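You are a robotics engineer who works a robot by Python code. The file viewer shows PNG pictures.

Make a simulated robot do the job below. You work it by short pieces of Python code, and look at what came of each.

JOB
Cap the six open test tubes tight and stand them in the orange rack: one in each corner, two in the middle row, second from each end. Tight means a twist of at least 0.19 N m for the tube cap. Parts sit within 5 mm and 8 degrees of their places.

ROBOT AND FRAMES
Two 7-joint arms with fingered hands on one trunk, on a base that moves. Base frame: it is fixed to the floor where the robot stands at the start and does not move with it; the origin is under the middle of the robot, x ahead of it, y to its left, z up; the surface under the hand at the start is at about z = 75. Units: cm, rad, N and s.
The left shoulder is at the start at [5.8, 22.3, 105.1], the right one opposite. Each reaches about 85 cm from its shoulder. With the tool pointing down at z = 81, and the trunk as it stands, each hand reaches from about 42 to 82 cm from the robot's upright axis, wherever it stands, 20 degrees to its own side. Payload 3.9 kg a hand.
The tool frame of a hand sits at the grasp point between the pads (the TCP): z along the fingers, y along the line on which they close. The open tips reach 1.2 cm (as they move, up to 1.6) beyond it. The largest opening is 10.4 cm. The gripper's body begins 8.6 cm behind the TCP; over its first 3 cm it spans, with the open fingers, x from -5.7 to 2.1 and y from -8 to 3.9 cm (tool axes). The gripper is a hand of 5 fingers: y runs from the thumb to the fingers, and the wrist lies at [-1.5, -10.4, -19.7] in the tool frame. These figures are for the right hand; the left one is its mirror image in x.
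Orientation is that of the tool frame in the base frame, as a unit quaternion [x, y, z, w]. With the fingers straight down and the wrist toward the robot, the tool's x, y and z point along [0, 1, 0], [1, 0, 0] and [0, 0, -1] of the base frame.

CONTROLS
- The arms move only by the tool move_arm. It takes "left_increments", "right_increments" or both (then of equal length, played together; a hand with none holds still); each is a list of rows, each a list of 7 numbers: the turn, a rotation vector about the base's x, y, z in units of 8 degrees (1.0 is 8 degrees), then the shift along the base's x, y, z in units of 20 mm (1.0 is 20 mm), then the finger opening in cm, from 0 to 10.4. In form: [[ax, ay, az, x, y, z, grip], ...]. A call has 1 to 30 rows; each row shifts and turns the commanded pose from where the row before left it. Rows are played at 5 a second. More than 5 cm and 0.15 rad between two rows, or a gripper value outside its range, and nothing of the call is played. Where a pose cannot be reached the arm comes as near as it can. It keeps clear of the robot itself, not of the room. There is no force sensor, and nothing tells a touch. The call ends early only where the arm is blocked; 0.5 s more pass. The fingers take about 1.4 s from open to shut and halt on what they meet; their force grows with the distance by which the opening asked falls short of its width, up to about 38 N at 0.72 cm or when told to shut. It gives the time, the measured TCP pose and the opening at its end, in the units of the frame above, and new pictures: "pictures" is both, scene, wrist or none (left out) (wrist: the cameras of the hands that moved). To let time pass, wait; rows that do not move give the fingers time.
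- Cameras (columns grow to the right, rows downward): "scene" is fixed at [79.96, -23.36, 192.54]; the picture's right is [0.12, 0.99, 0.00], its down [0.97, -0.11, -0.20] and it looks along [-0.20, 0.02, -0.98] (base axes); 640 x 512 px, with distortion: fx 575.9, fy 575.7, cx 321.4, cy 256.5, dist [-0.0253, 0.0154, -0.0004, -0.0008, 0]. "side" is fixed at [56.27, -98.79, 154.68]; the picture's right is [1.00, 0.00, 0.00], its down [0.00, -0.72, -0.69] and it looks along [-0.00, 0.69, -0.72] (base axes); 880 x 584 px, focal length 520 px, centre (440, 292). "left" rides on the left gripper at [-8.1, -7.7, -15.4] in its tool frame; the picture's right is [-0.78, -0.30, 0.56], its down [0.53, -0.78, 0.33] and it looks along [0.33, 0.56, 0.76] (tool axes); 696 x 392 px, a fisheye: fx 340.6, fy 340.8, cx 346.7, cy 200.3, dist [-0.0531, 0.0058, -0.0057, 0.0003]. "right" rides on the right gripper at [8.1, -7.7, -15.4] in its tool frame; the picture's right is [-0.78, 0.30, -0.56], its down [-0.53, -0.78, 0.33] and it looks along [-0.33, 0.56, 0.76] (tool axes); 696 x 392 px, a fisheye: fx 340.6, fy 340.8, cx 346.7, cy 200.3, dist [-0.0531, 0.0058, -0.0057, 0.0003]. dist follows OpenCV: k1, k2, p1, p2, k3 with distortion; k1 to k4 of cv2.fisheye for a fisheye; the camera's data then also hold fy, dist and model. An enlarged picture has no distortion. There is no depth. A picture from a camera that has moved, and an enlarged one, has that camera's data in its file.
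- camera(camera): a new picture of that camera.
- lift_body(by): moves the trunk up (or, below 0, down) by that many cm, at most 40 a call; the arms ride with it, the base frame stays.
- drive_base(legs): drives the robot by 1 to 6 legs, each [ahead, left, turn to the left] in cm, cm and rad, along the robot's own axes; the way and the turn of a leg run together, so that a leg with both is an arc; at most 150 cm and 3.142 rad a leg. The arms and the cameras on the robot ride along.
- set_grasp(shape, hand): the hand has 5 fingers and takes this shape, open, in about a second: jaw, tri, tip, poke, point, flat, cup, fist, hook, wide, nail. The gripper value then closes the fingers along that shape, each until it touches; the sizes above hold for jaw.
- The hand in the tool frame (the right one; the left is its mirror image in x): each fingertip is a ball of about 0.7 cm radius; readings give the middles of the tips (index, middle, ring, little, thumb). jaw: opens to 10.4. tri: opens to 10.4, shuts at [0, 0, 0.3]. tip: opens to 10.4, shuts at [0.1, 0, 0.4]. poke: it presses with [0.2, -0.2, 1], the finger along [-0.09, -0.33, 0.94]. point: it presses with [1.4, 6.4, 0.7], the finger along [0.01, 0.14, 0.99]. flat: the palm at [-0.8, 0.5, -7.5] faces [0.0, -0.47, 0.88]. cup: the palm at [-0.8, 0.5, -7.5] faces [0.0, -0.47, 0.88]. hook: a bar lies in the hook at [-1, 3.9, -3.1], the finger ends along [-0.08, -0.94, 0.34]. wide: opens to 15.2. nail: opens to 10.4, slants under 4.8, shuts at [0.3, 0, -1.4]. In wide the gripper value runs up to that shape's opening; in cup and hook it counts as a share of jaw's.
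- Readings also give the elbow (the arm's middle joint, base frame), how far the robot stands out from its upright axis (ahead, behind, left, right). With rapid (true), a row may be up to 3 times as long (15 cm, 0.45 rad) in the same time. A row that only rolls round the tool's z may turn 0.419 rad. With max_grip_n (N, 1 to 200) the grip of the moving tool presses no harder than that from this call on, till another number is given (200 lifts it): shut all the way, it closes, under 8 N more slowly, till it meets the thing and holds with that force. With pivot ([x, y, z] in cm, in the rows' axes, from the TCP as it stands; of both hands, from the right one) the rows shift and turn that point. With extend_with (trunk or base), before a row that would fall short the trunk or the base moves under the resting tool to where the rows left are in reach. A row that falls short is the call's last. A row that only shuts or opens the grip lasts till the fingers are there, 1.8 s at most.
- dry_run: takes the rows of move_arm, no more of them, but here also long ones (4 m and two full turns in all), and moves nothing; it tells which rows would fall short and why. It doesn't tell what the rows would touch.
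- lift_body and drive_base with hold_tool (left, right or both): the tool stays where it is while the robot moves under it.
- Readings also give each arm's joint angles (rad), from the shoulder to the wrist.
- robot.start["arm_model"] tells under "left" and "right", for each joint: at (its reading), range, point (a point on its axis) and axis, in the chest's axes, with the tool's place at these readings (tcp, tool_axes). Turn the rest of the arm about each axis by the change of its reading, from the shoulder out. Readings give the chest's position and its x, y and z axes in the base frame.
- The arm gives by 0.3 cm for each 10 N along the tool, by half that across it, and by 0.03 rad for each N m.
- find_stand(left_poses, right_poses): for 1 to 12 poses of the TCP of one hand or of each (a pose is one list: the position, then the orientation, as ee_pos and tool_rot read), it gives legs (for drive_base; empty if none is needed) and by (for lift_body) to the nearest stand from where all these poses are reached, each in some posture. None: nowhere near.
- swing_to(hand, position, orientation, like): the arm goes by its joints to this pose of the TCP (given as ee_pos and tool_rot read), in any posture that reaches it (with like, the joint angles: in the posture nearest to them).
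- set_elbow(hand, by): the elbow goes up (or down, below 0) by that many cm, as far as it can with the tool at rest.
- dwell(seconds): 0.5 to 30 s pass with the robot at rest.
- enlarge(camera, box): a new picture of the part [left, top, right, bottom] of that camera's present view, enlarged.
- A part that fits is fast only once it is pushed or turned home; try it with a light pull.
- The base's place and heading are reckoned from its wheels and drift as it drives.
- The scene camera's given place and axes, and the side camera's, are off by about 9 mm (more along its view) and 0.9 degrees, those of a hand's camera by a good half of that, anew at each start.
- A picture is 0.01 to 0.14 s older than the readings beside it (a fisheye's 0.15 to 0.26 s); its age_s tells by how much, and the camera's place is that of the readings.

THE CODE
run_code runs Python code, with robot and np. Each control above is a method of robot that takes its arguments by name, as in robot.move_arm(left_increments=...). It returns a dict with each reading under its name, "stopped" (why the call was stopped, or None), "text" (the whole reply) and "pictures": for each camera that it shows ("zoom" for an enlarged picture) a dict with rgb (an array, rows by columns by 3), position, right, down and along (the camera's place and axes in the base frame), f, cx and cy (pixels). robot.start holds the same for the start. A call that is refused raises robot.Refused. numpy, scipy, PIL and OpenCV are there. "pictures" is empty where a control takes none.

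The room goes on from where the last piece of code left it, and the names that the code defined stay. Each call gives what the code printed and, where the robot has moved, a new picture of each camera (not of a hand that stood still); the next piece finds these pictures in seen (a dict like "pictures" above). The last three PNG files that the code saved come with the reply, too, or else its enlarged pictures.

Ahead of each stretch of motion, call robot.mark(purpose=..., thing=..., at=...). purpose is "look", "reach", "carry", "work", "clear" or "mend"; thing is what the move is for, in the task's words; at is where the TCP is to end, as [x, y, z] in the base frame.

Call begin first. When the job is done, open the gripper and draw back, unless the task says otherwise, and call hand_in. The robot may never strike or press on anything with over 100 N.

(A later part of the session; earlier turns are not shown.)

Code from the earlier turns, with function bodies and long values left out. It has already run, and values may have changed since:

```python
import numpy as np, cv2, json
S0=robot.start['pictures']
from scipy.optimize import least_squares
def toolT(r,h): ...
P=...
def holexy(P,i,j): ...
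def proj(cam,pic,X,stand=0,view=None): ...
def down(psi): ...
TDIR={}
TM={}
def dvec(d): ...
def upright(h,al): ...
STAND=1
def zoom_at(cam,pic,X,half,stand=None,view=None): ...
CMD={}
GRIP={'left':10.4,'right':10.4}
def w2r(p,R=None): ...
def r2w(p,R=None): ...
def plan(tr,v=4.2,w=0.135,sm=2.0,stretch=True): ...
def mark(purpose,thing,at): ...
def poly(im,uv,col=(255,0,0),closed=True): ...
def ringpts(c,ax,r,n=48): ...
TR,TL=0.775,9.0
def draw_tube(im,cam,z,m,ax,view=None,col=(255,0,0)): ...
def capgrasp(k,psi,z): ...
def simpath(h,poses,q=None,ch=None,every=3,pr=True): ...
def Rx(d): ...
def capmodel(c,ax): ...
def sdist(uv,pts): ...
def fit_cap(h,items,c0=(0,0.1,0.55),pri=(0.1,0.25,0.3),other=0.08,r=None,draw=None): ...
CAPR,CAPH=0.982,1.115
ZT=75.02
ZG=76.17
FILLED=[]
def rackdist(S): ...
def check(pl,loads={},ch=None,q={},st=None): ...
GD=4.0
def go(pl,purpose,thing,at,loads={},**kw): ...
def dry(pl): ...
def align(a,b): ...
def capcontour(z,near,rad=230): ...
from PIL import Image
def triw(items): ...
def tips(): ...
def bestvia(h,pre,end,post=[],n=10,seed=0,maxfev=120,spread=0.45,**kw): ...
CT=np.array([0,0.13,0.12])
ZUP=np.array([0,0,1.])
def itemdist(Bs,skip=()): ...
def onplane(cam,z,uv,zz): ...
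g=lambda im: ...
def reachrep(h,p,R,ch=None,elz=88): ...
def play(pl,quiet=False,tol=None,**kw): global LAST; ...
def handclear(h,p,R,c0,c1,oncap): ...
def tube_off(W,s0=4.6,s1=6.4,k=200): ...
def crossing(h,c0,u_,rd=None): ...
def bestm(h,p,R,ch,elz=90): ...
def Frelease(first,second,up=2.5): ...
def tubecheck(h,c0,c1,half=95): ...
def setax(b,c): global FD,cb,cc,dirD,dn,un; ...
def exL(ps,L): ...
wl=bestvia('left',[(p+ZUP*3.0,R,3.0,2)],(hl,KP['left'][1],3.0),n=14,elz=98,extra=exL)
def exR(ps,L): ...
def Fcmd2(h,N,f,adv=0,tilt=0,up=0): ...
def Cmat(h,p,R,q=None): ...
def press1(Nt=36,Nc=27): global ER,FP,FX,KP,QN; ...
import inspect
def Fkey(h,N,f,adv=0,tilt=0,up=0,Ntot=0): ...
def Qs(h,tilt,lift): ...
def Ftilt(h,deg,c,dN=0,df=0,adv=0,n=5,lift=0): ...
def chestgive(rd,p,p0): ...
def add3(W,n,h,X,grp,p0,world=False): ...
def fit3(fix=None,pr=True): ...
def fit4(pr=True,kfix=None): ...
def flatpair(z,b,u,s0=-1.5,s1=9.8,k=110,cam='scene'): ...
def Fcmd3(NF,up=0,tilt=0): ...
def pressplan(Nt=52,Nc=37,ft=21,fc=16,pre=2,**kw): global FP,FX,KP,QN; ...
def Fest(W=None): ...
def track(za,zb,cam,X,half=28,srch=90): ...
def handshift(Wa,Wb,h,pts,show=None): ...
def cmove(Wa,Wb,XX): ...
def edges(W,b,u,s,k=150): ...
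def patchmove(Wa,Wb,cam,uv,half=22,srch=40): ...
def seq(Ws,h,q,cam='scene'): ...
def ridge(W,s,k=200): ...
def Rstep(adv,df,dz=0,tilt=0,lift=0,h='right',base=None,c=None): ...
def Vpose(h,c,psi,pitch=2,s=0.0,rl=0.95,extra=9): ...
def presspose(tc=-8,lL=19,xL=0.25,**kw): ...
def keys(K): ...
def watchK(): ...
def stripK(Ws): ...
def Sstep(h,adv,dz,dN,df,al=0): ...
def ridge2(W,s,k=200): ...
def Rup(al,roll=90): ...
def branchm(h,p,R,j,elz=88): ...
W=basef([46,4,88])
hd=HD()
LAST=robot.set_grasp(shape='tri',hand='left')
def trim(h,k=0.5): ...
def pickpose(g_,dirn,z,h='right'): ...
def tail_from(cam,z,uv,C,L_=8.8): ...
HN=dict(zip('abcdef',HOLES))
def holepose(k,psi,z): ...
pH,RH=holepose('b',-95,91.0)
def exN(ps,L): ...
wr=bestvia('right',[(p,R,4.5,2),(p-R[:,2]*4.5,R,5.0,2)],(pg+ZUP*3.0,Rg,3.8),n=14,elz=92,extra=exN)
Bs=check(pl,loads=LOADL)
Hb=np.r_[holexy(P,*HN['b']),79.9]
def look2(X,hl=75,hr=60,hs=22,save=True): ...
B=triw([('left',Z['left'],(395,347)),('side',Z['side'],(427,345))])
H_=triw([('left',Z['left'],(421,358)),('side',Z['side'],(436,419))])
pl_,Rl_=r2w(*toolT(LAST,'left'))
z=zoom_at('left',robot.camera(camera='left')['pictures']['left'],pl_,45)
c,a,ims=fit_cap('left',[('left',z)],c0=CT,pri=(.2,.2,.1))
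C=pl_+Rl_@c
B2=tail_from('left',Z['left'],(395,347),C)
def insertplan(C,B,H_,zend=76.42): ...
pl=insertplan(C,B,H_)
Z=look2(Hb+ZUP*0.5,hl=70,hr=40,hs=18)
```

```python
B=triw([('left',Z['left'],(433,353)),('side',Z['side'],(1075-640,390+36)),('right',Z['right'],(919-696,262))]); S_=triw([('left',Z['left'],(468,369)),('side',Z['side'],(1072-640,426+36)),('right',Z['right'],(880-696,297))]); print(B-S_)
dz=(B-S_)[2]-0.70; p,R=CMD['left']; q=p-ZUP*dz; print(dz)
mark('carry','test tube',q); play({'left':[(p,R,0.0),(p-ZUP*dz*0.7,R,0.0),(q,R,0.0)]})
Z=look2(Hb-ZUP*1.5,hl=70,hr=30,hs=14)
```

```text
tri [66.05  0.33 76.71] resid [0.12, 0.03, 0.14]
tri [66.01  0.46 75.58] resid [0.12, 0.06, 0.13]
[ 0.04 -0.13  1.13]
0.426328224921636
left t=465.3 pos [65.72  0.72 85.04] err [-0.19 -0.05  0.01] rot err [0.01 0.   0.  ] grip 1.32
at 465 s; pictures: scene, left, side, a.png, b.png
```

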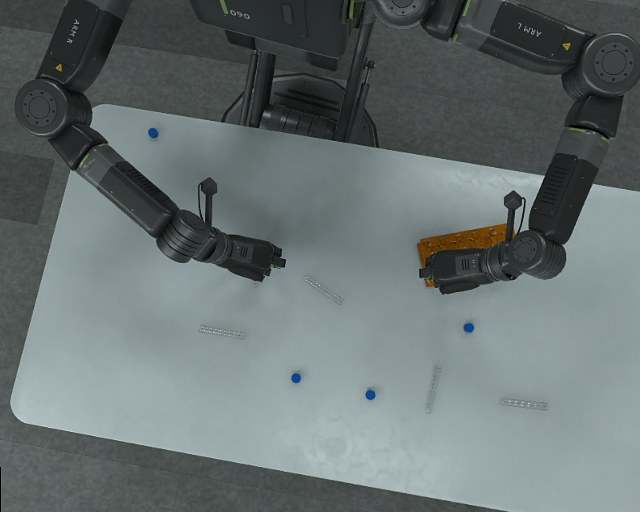

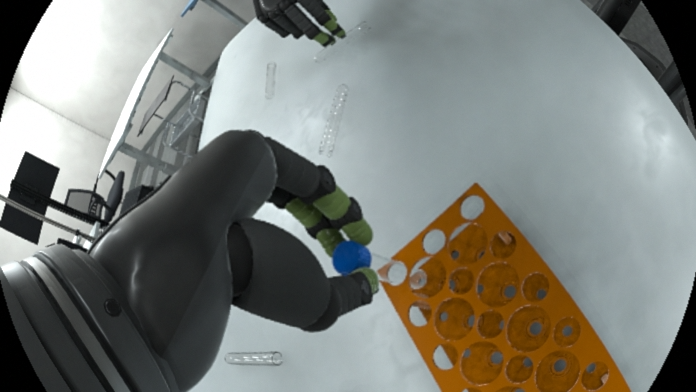

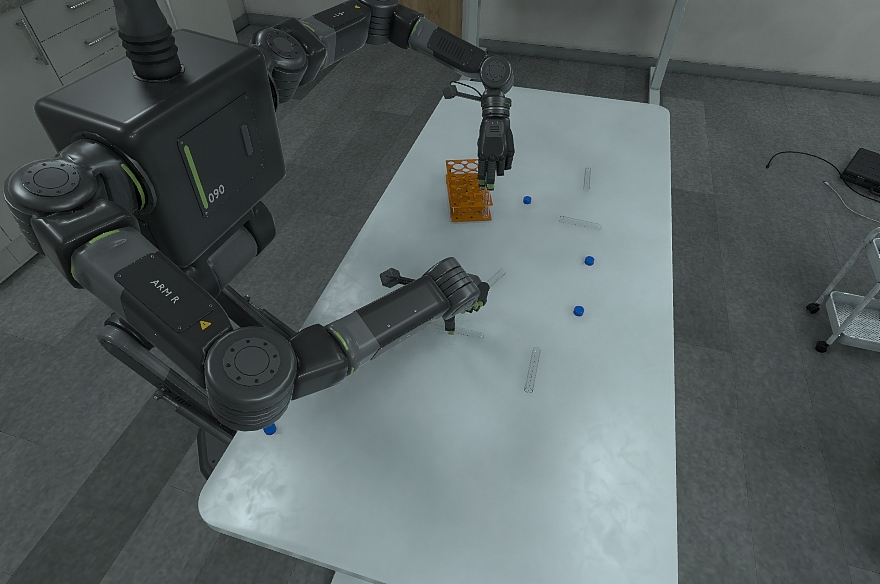

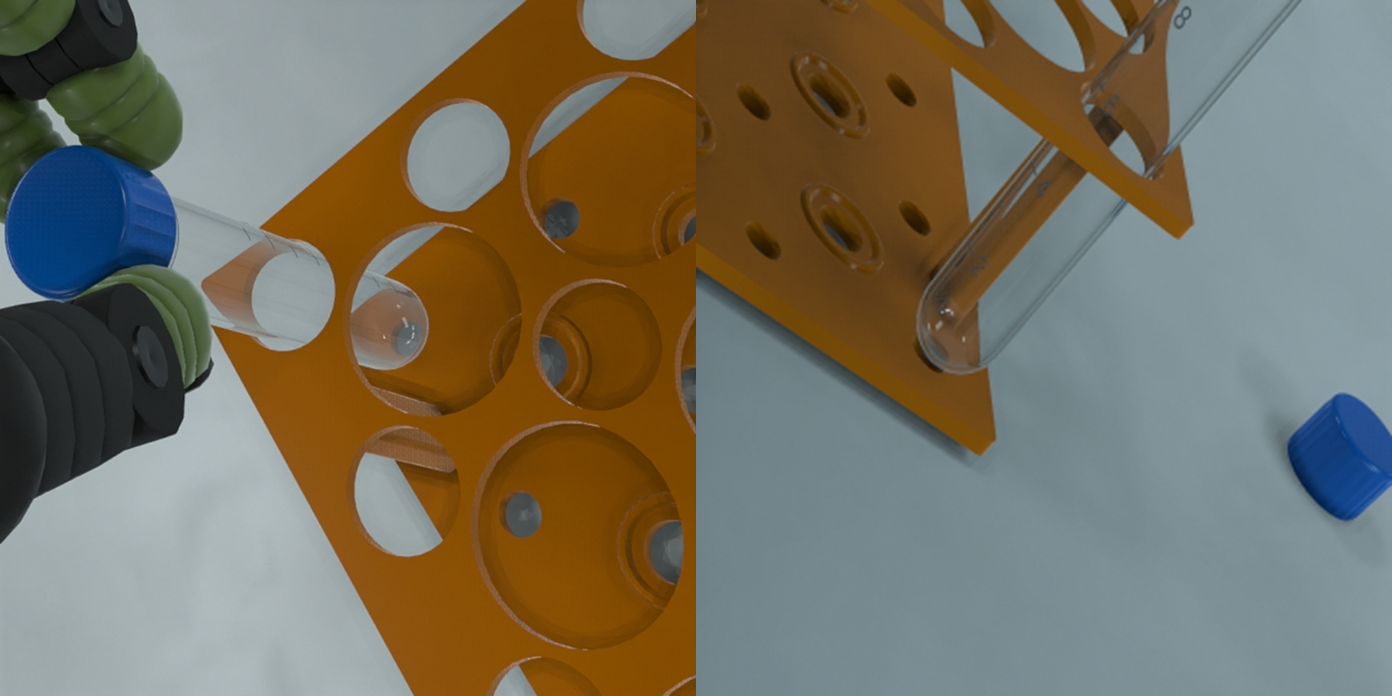

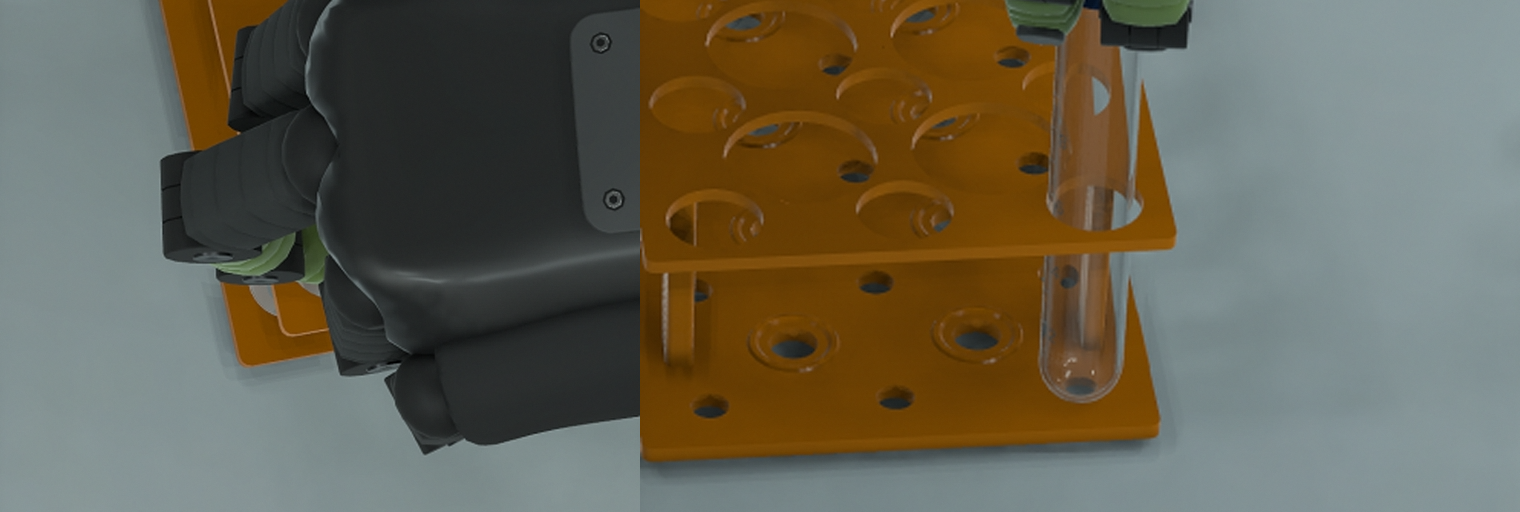

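```python
FILLED.append(HN['b']); print(FILLED); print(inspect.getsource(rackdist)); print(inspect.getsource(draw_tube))
def lying(k):
    u=dvec(TDIR[k]); m=np.r_[TM[k][:2],ZT+0.8]; return m,m-u*(TL-0.775),u
def tubeview(k,cams):
    m,b,u=lying(k); ims=[]
    for cam in cams:
        pic=S0[cam] if cam in('scene','side') else robot.camera(camera=cam)['pictures'][cam]; z=zoom_at(cam,pic,(m+b)/2+u*(1.5 if cam in('left','right') else 0),{'scene':36,'side':30}.get(cam,85))
        ims.append(flatpair(z,b,u,cam=cam,s0=-1.3,s1=9.8,k=110)); ims[-1][::6,int((1.3+TL-0.775)*110)]=(255,0,0)
    Image.fromarray(np.vstack(ims)).save('a.png')
tubeview('A',('right','side'))
pc,Rc=capgrasp(4,-45,ZG); pc=w2r(pc); p,R=CMD['left']
for psi in(-30,-45,-60): print(psi,reachrep('left',w2r(capgrasp(4,psi,ZG)[0]),down(psi)))
wl=[(p,R,3.4,2),(p+ZUP*4,R,3.6,2),((p+pc)/2*[1,1,0]+ZUP*87,down(-70),3.6),(pc+ZUP*2.6,Rc,3.4)]; pl=plan({'left':wl}); Bs=check(pl); itemdist(Bs)
```

```text
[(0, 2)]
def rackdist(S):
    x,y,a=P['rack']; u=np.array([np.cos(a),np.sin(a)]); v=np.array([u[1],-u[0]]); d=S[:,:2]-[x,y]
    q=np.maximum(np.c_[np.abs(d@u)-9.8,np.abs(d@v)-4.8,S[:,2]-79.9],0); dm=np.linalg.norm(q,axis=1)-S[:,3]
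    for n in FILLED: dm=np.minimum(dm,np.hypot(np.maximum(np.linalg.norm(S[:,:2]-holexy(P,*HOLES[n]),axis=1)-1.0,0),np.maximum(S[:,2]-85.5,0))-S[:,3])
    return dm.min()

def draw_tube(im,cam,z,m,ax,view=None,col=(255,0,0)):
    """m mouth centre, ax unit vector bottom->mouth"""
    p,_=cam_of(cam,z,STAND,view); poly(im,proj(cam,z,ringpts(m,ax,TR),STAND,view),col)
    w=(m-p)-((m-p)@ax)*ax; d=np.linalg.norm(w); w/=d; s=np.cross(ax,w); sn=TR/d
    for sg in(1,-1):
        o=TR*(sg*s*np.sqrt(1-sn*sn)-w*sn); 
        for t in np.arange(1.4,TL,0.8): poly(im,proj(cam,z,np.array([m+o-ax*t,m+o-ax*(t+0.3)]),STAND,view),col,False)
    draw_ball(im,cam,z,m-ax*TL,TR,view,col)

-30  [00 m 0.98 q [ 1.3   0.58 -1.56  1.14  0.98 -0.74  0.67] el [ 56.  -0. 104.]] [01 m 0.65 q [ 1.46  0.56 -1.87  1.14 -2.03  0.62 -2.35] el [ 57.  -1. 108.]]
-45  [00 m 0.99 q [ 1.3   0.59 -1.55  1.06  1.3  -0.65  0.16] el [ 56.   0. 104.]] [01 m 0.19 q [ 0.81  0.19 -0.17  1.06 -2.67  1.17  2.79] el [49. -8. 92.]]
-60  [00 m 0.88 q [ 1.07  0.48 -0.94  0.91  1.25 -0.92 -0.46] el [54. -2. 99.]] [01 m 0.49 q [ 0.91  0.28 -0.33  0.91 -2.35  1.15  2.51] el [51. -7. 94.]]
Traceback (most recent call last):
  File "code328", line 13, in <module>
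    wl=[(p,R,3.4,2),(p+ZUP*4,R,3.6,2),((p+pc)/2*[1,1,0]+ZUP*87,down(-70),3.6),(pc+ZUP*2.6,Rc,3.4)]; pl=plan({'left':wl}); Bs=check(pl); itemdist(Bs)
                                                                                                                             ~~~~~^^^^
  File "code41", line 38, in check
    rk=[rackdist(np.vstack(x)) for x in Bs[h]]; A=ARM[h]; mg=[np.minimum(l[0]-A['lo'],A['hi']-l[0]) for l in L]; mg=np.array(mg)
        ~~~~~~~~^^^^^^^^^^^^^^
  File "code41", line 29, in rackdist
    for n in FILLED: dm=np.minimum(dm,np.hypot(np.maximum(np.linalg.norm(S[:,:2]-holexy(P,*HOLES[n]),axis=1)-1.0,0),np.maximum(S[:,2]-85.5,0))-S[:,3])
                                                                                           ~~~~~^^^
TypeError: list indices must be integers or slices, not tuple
at 465 s; pictures: a.png
```

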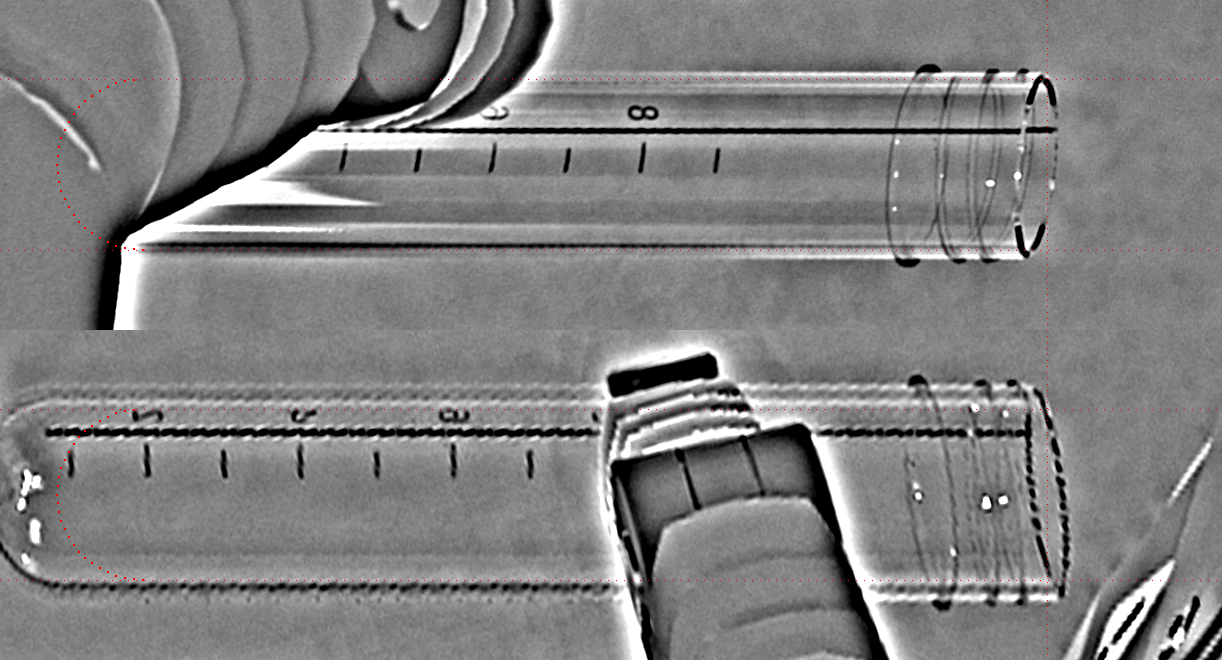

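```python
FILLED[:]=[1]
def lying(k):
    u=dvec(TDIR[k]); m=np.r_[TM[k][:2],ZT+0.8]; return m,m-u*TL,u
def tubeview(k,cams):
    m,b,u=lying(k); ims=[]
    for cam in cams:
        pic=S0[cam] if cam in('scene','side') else robot.camera(camera=cam)['pictures'][cam]; z=zoom_at(cam,pic,(m+b)/2+u*(1.5 if cam in('left','right') else 0),{'scene':36,'side':30}.get(cam,85))
        ims.append(flatpair(z,b,u,cam=cam,s0=-1.3,s1=9.8,k=110)); ims[-1][::6,int((1.3+TL)*110)]=(255,0,0)
    Image.fromarray(np.vstack(ims)).save('a.png')
pg,Rg=pickpose(TM['A']-GD*dvec(TDIR['A']),TDIR['A'],76.2)
pl=plan({'left':wl,'right':[(None,None,3.4,8),(pg+ZUP*0.5,Rg,3.1,4),(pg,Rg,3.0,2)]},stretch=False); Bs=check(pl); itemdist(Bs,skip=('A',))
go(pl,'reach','tube cap',pc); trim('left',0.3)
p_,R_=r2w(*toolT(LAST,'left')); Xc=np.r_[P['cap4'],ZT+CAPH/2]; z=zoom_at('left',robot.camera(camera='left')['pictures']['left'],Xc,45)
def capfit_table(h,z,X0):
    cc_=capcontour(z,proj(h,z,X0[None],STAND)[0]); pts,fr=cc_[0],cc_[1]
    from scipy.spatial import ConvexHull
    H=ConvexHull(pts); keep=(pts@H.equations[:,:2].T+H.equations[:,2]).max(1)>-1.5; pts=pts[keep]; fr=fr[keep]
    def f(x): d_=sdist(proj(h,z,capmodel(X0+[x[0],x[1],0],ZUP),STAND),pts)+0.5; return np.r_[np.where(fr,d_,np.maximum(d_,0))/2,x/0.5]
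    s=least_squares(f,np.zeros(2),loss='cauchy',x_scale=0.1); c=X0+[s.x[0],s.x[1],0]; im=z['rgb'].copy(); poly(im,proj(h,z,ringpts(c+ZUP*(CAPH/2-0.02),ZUP,CAPR-0.03),STAND)); poly(im,proj(h,z,ringpts(c-ZUP*CAPH/2,ZUP,CAPR),STAND),(255,255,0)); print('cap at',c,'shift',s.x,'cost %.1f'%s.cost); return c,im
Xc,im=capfit_table('left',z,Xc); print(R_.T@(Xc-p_)); Image.fromarray(np.hstack([im,zoom_at('side',S0['side'],np.r_[holexy(P,*HN['b']),81],26)['rgb'][:,200:680].repeat(1,0)[np.linspace(0,583,696).astype(int)]])).save('a.png')
pr_,Rr_=r2w(*toolT(LAST,'right')); print(Rr_.T@(lying('A')[0]-GD*lying('A')[2]-pr_))
```

```text
left: arm-table 19.0 hand-table 2.6 rack -0.4(row 0) joint margin 0.62(j5) maxdq 0.21 ikerr 0.000 end q [ 1.24  0.6  -1.34  1.11  1.19 -0.79  0.14] elbow [ 56.   1. 103.]
right: arm-table 16.2 hand-table 0.0 rack 27.9(row 0) joint margin 0.67(j2) maxdq 0.01 ikerr 0.000 end q [ 1.26  0.27 -1.59  1.35  1.69 -0.85 -0.77] elbow [ 33. -64. 102.]
left-right clearance [26.3 26.3 26.2 25.8 25.9 26.1 25.  22.4 20.  18.  16.6 16.1 15.1 11.7  9.5  8.9  8.9]
left to loose parts 1.9 (row 15)
right to loose parts 5.2 (row 16)
rows 16 | every row is in reach
left t=468.8 pos [ 82.68 -29.68  79.04] err [ 0.02 -0.22  0.27] rot err [ 0. -0.  0.] grip 3.58
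right t=468.8 pos [ 57.98 -34.45  76.21] err [-0.04  0.05  0.01] rot err [0.   0.01 0.  ] grip 3.06
cap at [ 83.03 -29.54  75.58] shift [ 0.08 -0.1 ] cost 8.6
[0.12 0.12 3.46]
[-0.06 -0.19  0.39]
at 469 s; pictures: scene, right, left, side, a.png
```

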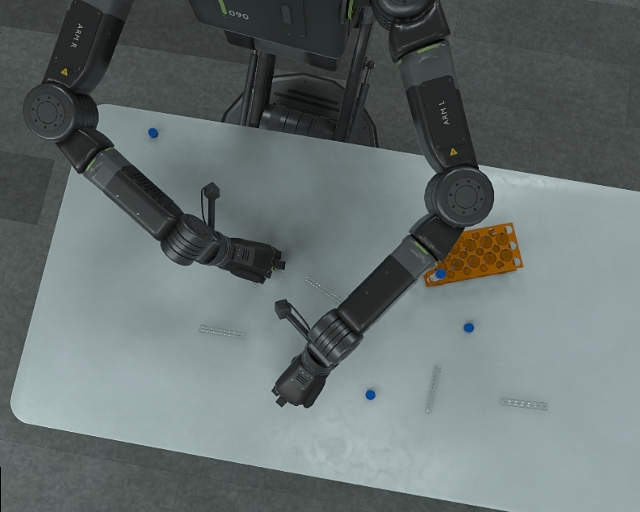

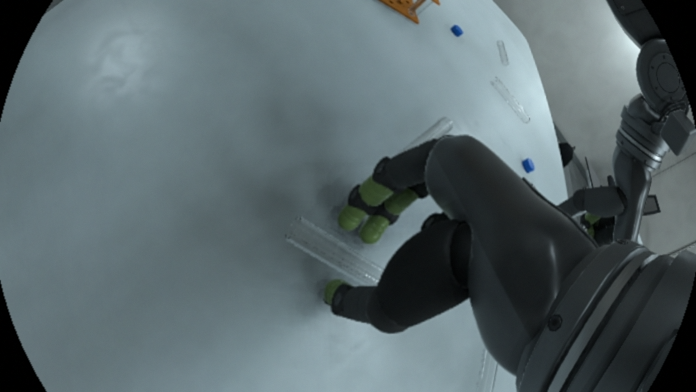

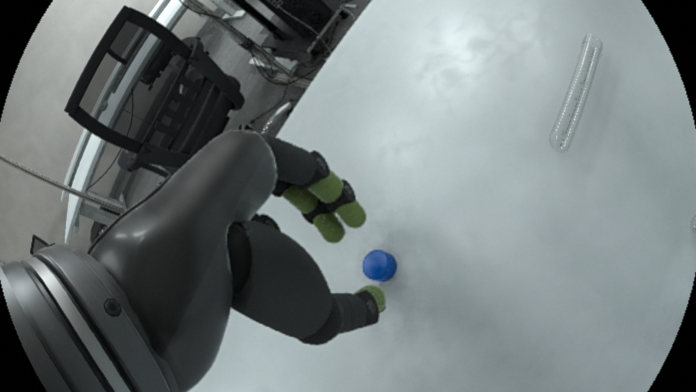

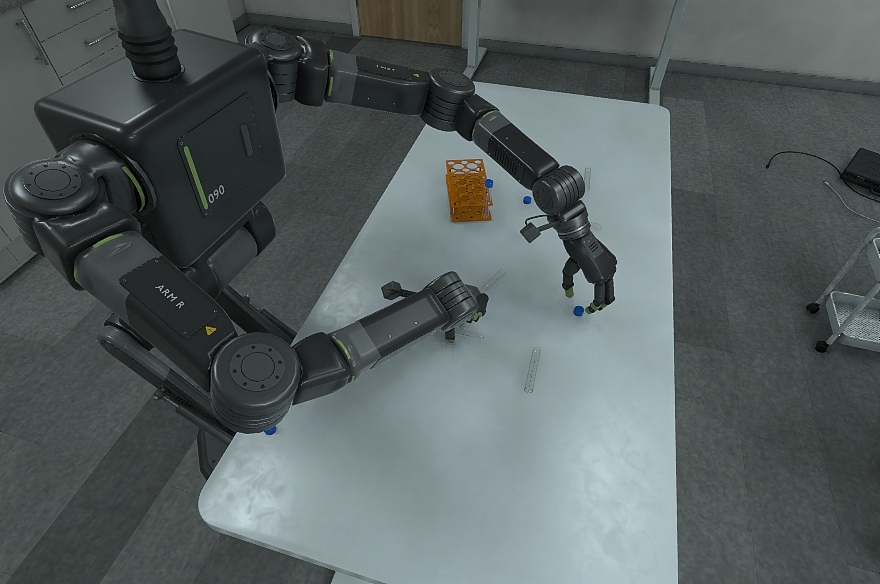

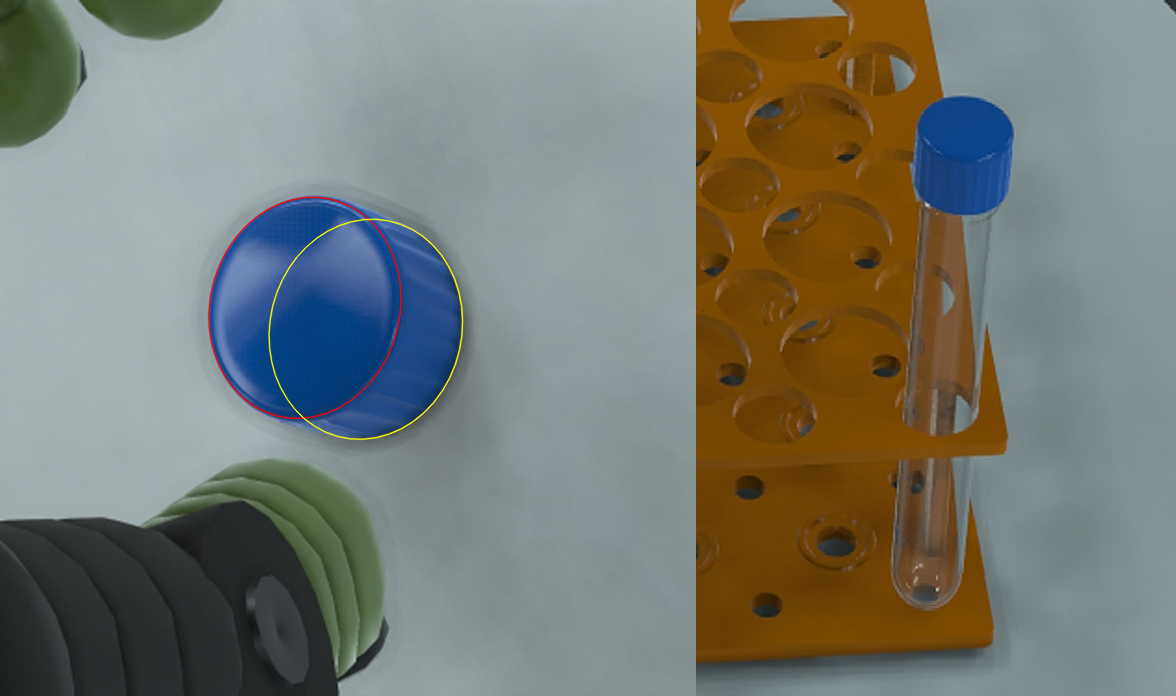

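```python
c,a,ims=fit_cap('left',[('left',z)],c0=R_.T@(Xc-p_),pri=(.3,.3,.2))
cm=(c+R_.T@(Xc-p_))/2; p,R=CMD['left']; R2=R@Rx(-1.5); q=p+R@cm-R2@[0,0.15,0.56]; print(q)
pl=plan({'left':[(q+ZUP*0.6,R2,3.0,2),(q,R2,2.9,2)]},sm=1.2); n=len(pl['left']); pl['right']=[(*CMD['right'],GRIP['right'])]*(n-1)+[(*CMD['right'],0.0)]
mark('reach','tube cap',q); play(pl,max_grip_n=8); tips()
p_,R_=r2w(*toolT(LAST,'left')); z=zoom_at('left',robot.camera(camera='left')['pictures']['left'],p_,45); c,a,ims=fit_cap('left',[('left',z)],c0=(0,0.15,0.56),pri=(.3,.3,.15))
zr=zoom_at('right',robot.camera(camera='right')['pictures']['right'],r2w(toolT(LAST,'right')[0]),70); Image.fromarray(np.hstack([g(z['rgb']),g(zr['rgb'])])).save('a.png')
```

```text
cap centre [-0.    0.28  3.47] +- [0.01 0.01 0.02] tilt deg (x,y) [-0.2 -0.8] +- [0.5 0.6] shifts [-0. -0.] cost 8.7
[ 82.74 -29.5   75.94]
left t=470.5 pos [ 82.79 -29.55  76.25] err [ 0.05 -0.05  0.31] rot err [0.01 0.   0.  ] grip 3.18
right t=470.5 pos [ 58.   -34.49  76.26] err [-0.02  0.01  0.06] rot err [0.   0.01 0.  ] grip 1.17
left w 3.18 [[-0.85, 2.18, 0.34], [0.94, 2.24, 0.36], [-0.06, -2.32, 0.13]]
right w 1.17 [[0.94, 1.17, 0.42], [-0.78, 1.54, 0.43], [0.02, -1.61, 0.41]]
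cap centre [-0.05  0.18  0.69] +- [0.01 0.01 0.02] tilt deg (x,y) [-0.7 -0.2] +- [0.6 0.6] shifts [ 0. -0.] cost 19.5
at 471 s; pictures: scene, right, left, side, a.png
```

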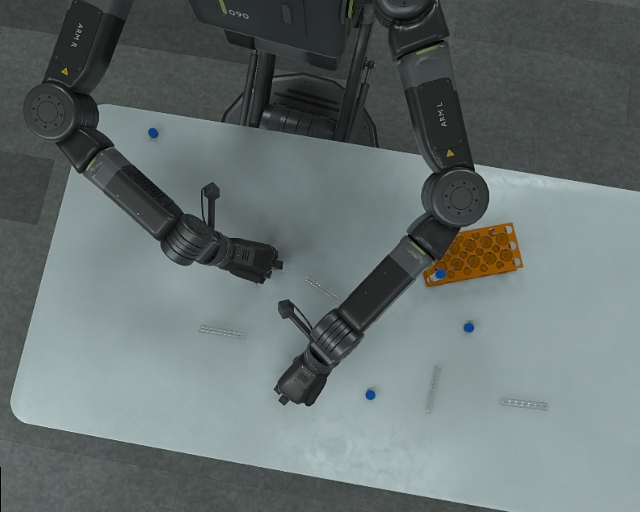

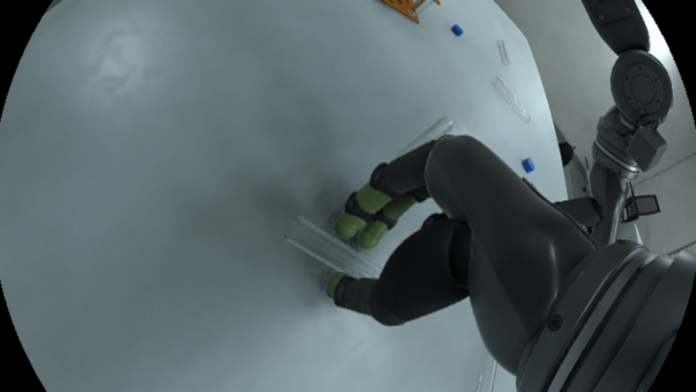

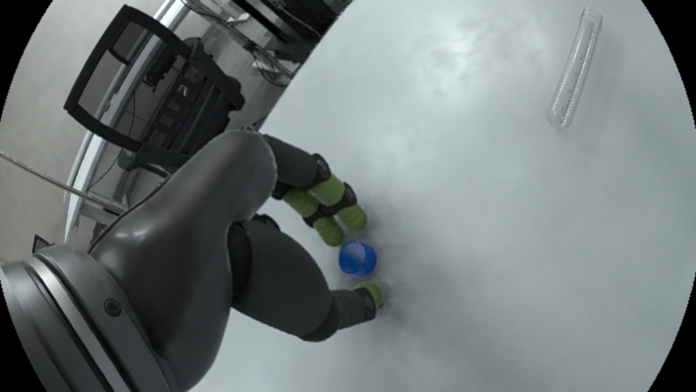

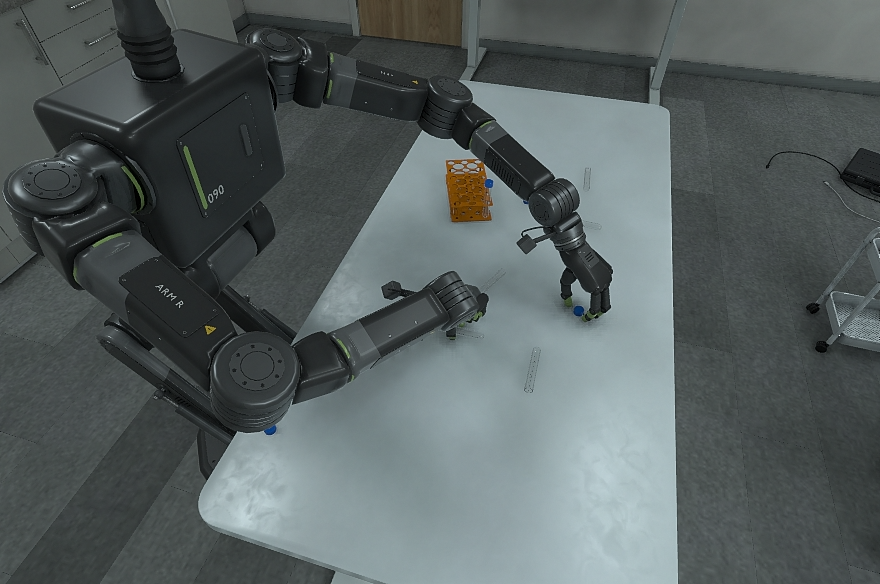

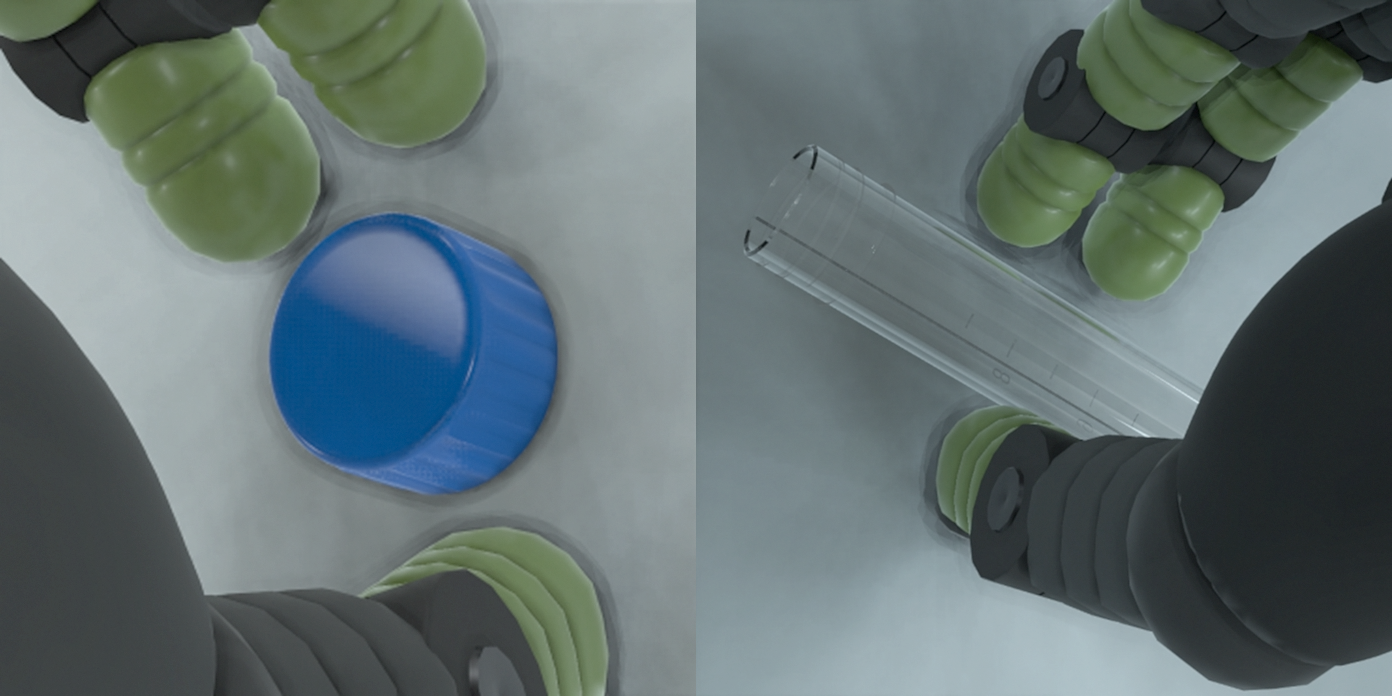

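```python
p,R=CMD['left']; q=p+R@[-0.03,0,0]; mark('reach','tube cap',q); play({'left':[(p,R,GRIP['left']),(q,R,0.0)]},max_grip_n=5); tips()
p_,R_=r2w(*toolT(LAST,'left')); z=zoom_at('left',robot.camera(camera='left')['pictures']['left'],p_,45); c,a,ims=fit_cap('left',[('left',z)],c0=(0,0.15,0.56),pri=(.3,.3,.15))
zr=zoom_at('right',robot.camera(camera='right')['pictures']['right'],r2w(toolT(LAST,'right')[0]),70); Image.fromarray(np.hstack([g(z['rgb']),g(zr['rgb'])])).save('a.png')
```

```text
left t=471.3 pos [ 82.72 -29.66  76.17] err [ 0.   -0.14  0.23] rot err [0.01 0.   0.  ] grip 2.64
left w 2.64 [[-0.82, 1.83, 0.28], [0.95, 1.62, 0.32], [-0.13, -1.59, 0.08]]
right w 0.68 [[0.86, 1.08, 0.54], [-0.92, 1.29, 0.43], [0.0, -1.39, 0.43]]
cap centre [-0.06  0.23  0.59] +- [0.01 0.01 0.02] tilt deg (x,y) [-1.9 -2.1] +- [0.7 0.8] shifts [-0. -0.] cost 18.4
at 471 s; pictures: scene, right, left, side, a.png
```

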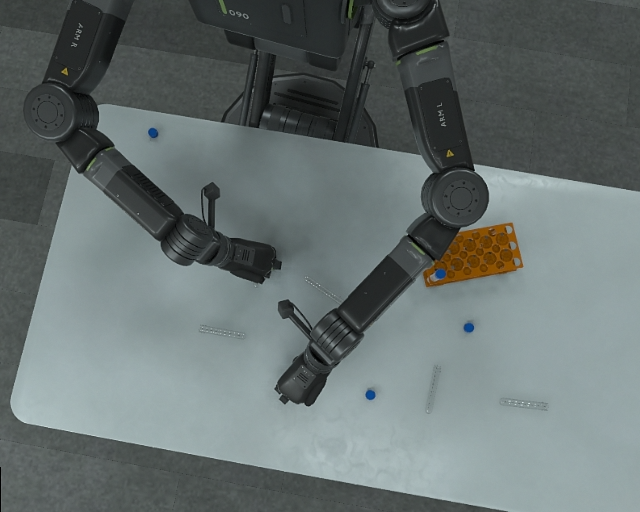

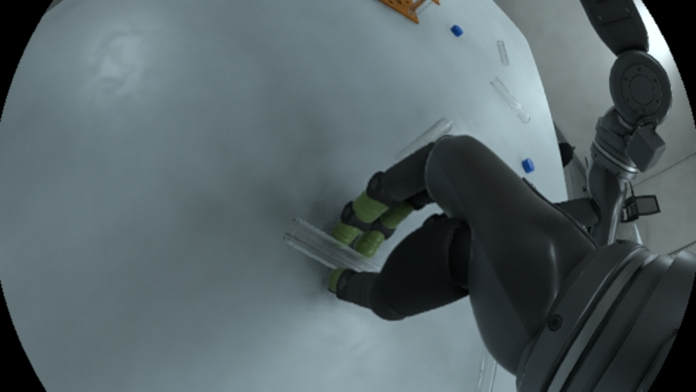

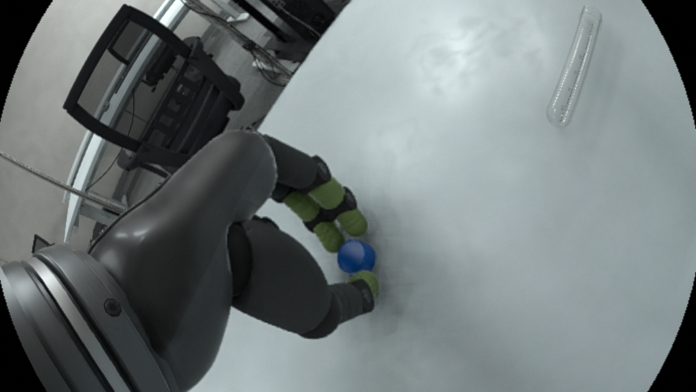

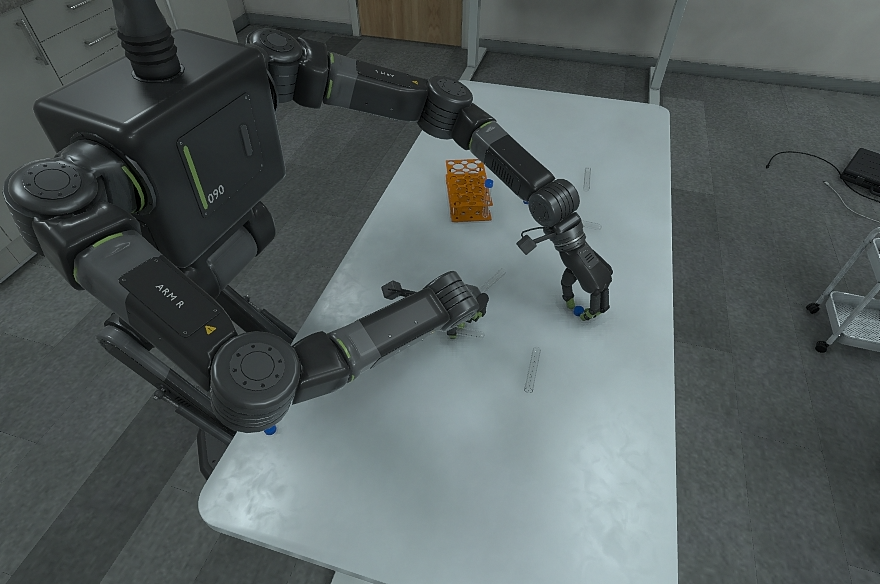

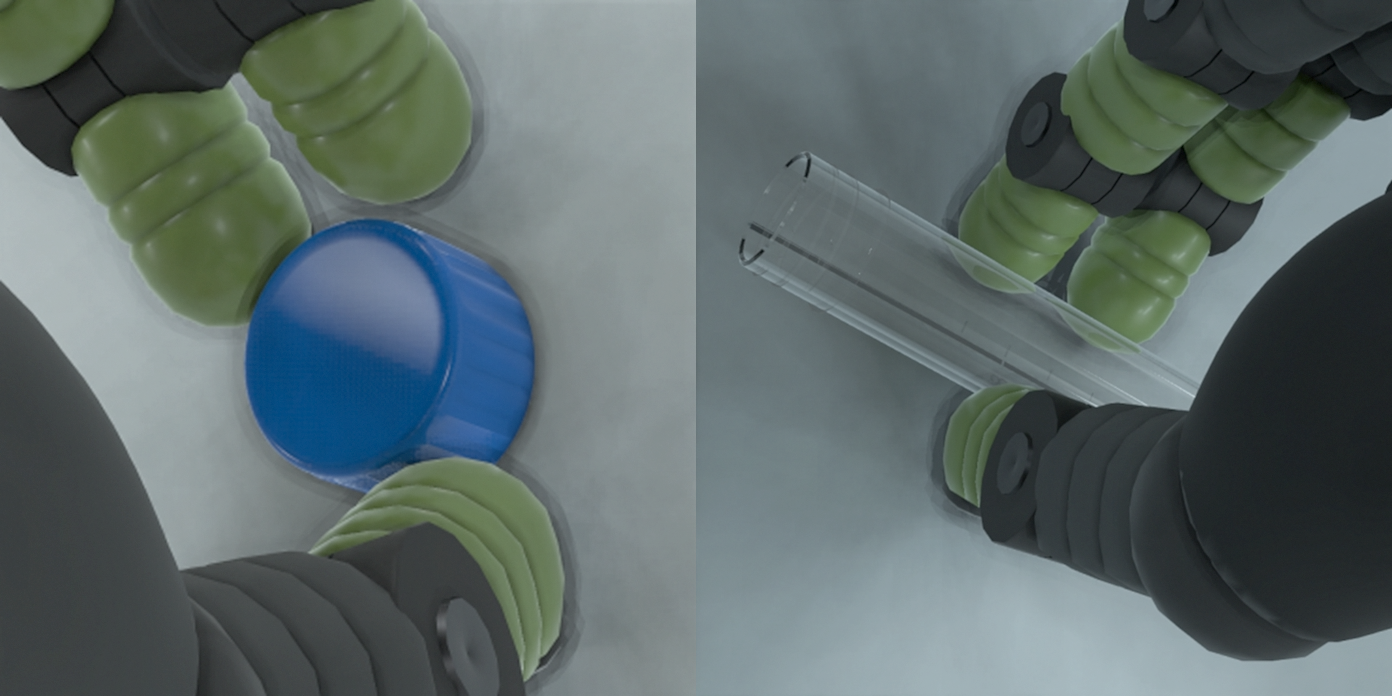

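```python
p,R=CMD['left']; q=p+ZUP*0.15; mark('reach','tube cap',q); play({'left':[(p,R,0.0),(q,R,0.0),(q,R,0.0),(q,R,0.0)]}); tips()
p_,R_=r2w(*toolT(LAST,'left')); z=zoom_at('left',robot.camera(camera='left')['pictures']['left'],p_,45); c,a,ims=fit_cap('left',[('left',z)],c0=(0,0.15,0.56),pri=(.3,.3,.15))
Image.fromarray(np.hstack([g(z['rgb'])])).save('a.png')
pl_,Rl_=CMD['left']; pr_,Rr_=CMD['right']
RU=upright('right',hd+75); TG=np.array([0,-0.25,0.42]); pU=W-RU@TG; RL=down(hd-5); CF=np.array([0,0.15,0.55]); pLh=W+ZUP*(4.0+2.3)-RL@CF
LOADR={'right':((4.0,-.25,.42),(-5,-.25,.42))}
def exU(ps,L): return 0.1*max(0,L[-1][1][2]-106)
wr=bestvia('right',[(pr_+ZUP*0.5,Rr_,0.0,2),(pr_+ZUP*3.0,Rr_,0.0,2)],(pU,RU,0.0),n=10,elz=92,extra=exU)
wl=[(pl_+ZUP*0.15,Rl_,0.0,1),(pl_+ZUP*0.8,Rl_,0.0,1.5),(pl_+ZUP*4,Rl_,0.0,2),(pLh+ZUP*3+(pl_-pLh)*[0.3,0.3,0],RL,0.0,12),(pLh,RL,0.0,4)]
pl=plan({'right':wr,'left':wl},sm=2); Bs=check(pl,loads=LOADR); itemdist(Bs,skip=('A',4)); d=dry(pl); L=simpath('right',pl['right'],every=3)
```

```text
left t=472.4 pos [ 82.66 -29.66  76.21] err [-0.06 -0.14  0.12] rot err [0.01 0.   0.  ] grip 1.83
left w 1.83 [[-0.82, 1.51, 0.3], [0.91, 1.39, 0.3], [0.06, -1.48, 0.16]]
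right w 0.70 [[0.94, 1.0, 0.5], [-0.9, 1.08, 0.47], [-0.02, -1.39, 0.36]]
cap centre [-0.05  0.16  0.66] +- [0.01 0.01 0.02] tilt deg (x,y) [-2.3 -1.7] +- [0.7 1.1] shifts [0. 0.] cost 6.0
[0.7, 0.7, 0.8, 1.0, 1.0, 1.1, 1.1, 1.5, 3.6, 4.2]
right via [ 0.13 -0.14  0.07 -0.15 -0.16 -0.15] cost 0.48
left: arm-table 16.0 hand-table -0.1 rack 11.2(row 0) joint margin 0.39(j6) maxdq 0.11 ikerr 0.000 end q [ 1.51  0.51 -1.41  2.06  0.88 -1.61  1.39] elbow [ 58.  -3. 110.]
right: arm-table 7.0 hand-table -0.2 rack 28.7(row 0) joint margin 0.63(j4) maxdq 0.16 ikerr 0.000 end q [ 0.71  0.64 -1.39  1.88  2.11  0.58  0.26] elbow [ 17. -69.  92.]
left-right clearance [ 7.   6.9  6.9  6.8  6.8  7.   7.5  8.   8.6  8.9  9.3 10.  10.8 10.3  9.8  9.4  8.9  8.8  8.8  7.6  5.7  3.7  2.   1.3  1.1]
left to loose parts 10.6 (row 9)
right to loose parts 5.7 (row 0)
rows 24 | every row is in reach
right 0 [ 1.26  0.27 -1.59  1.36  1.68 -0.85 -0.76] el [ 33. -64. 102.] err 0.000 dq 0.01
right 3 [ 1.27  0.27 -1.58  1.38  1.68 -0.86 -0.75] el [ 33. -64. 102.] err 0.000 dq 0.01
right 6 [ 1.28  0.34 -1.54  1.45  1.71 -0.82 -0.67] el [ 32. -66. 103.] err 0.000 dq 0.04
right 9 [ 1.16  0.49 -1.45  1.56  1.75 -0.59 -0.53] el [ 28. -69. 100.] err 0.000 dq 0.08
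right 12 [ 1.05  0.6  -1.4   1.66  1.74 -0.31 -0.32] el [ 24. -71.  99.] err 0.000 dq 0.10
right 15 [ 1.05  0.67 -1.53  1.73  1.68  0.05  0.03] el [ 22. -72.  99.] err 0.000 dq 0.11
right 18 [ 0.92  0.68 -1.48  1.78  1.84  0.24  0.13] el [ 20. -71.  97.] err 0.000 dq 0.07
right 21 [ 0.8   0.67 -1.43  1.84  2.    0.44  0.21] el [ 18. -70.  94.] err 0.000 dq 0.07
right 24 [ 0.71  0.64 -1.39  1.88  2.11  0.58  0.26] el [ 17. -69.  92.] err 0.000 dq 0.02
at 472 s; pictures: scene, left, side, a.png
```

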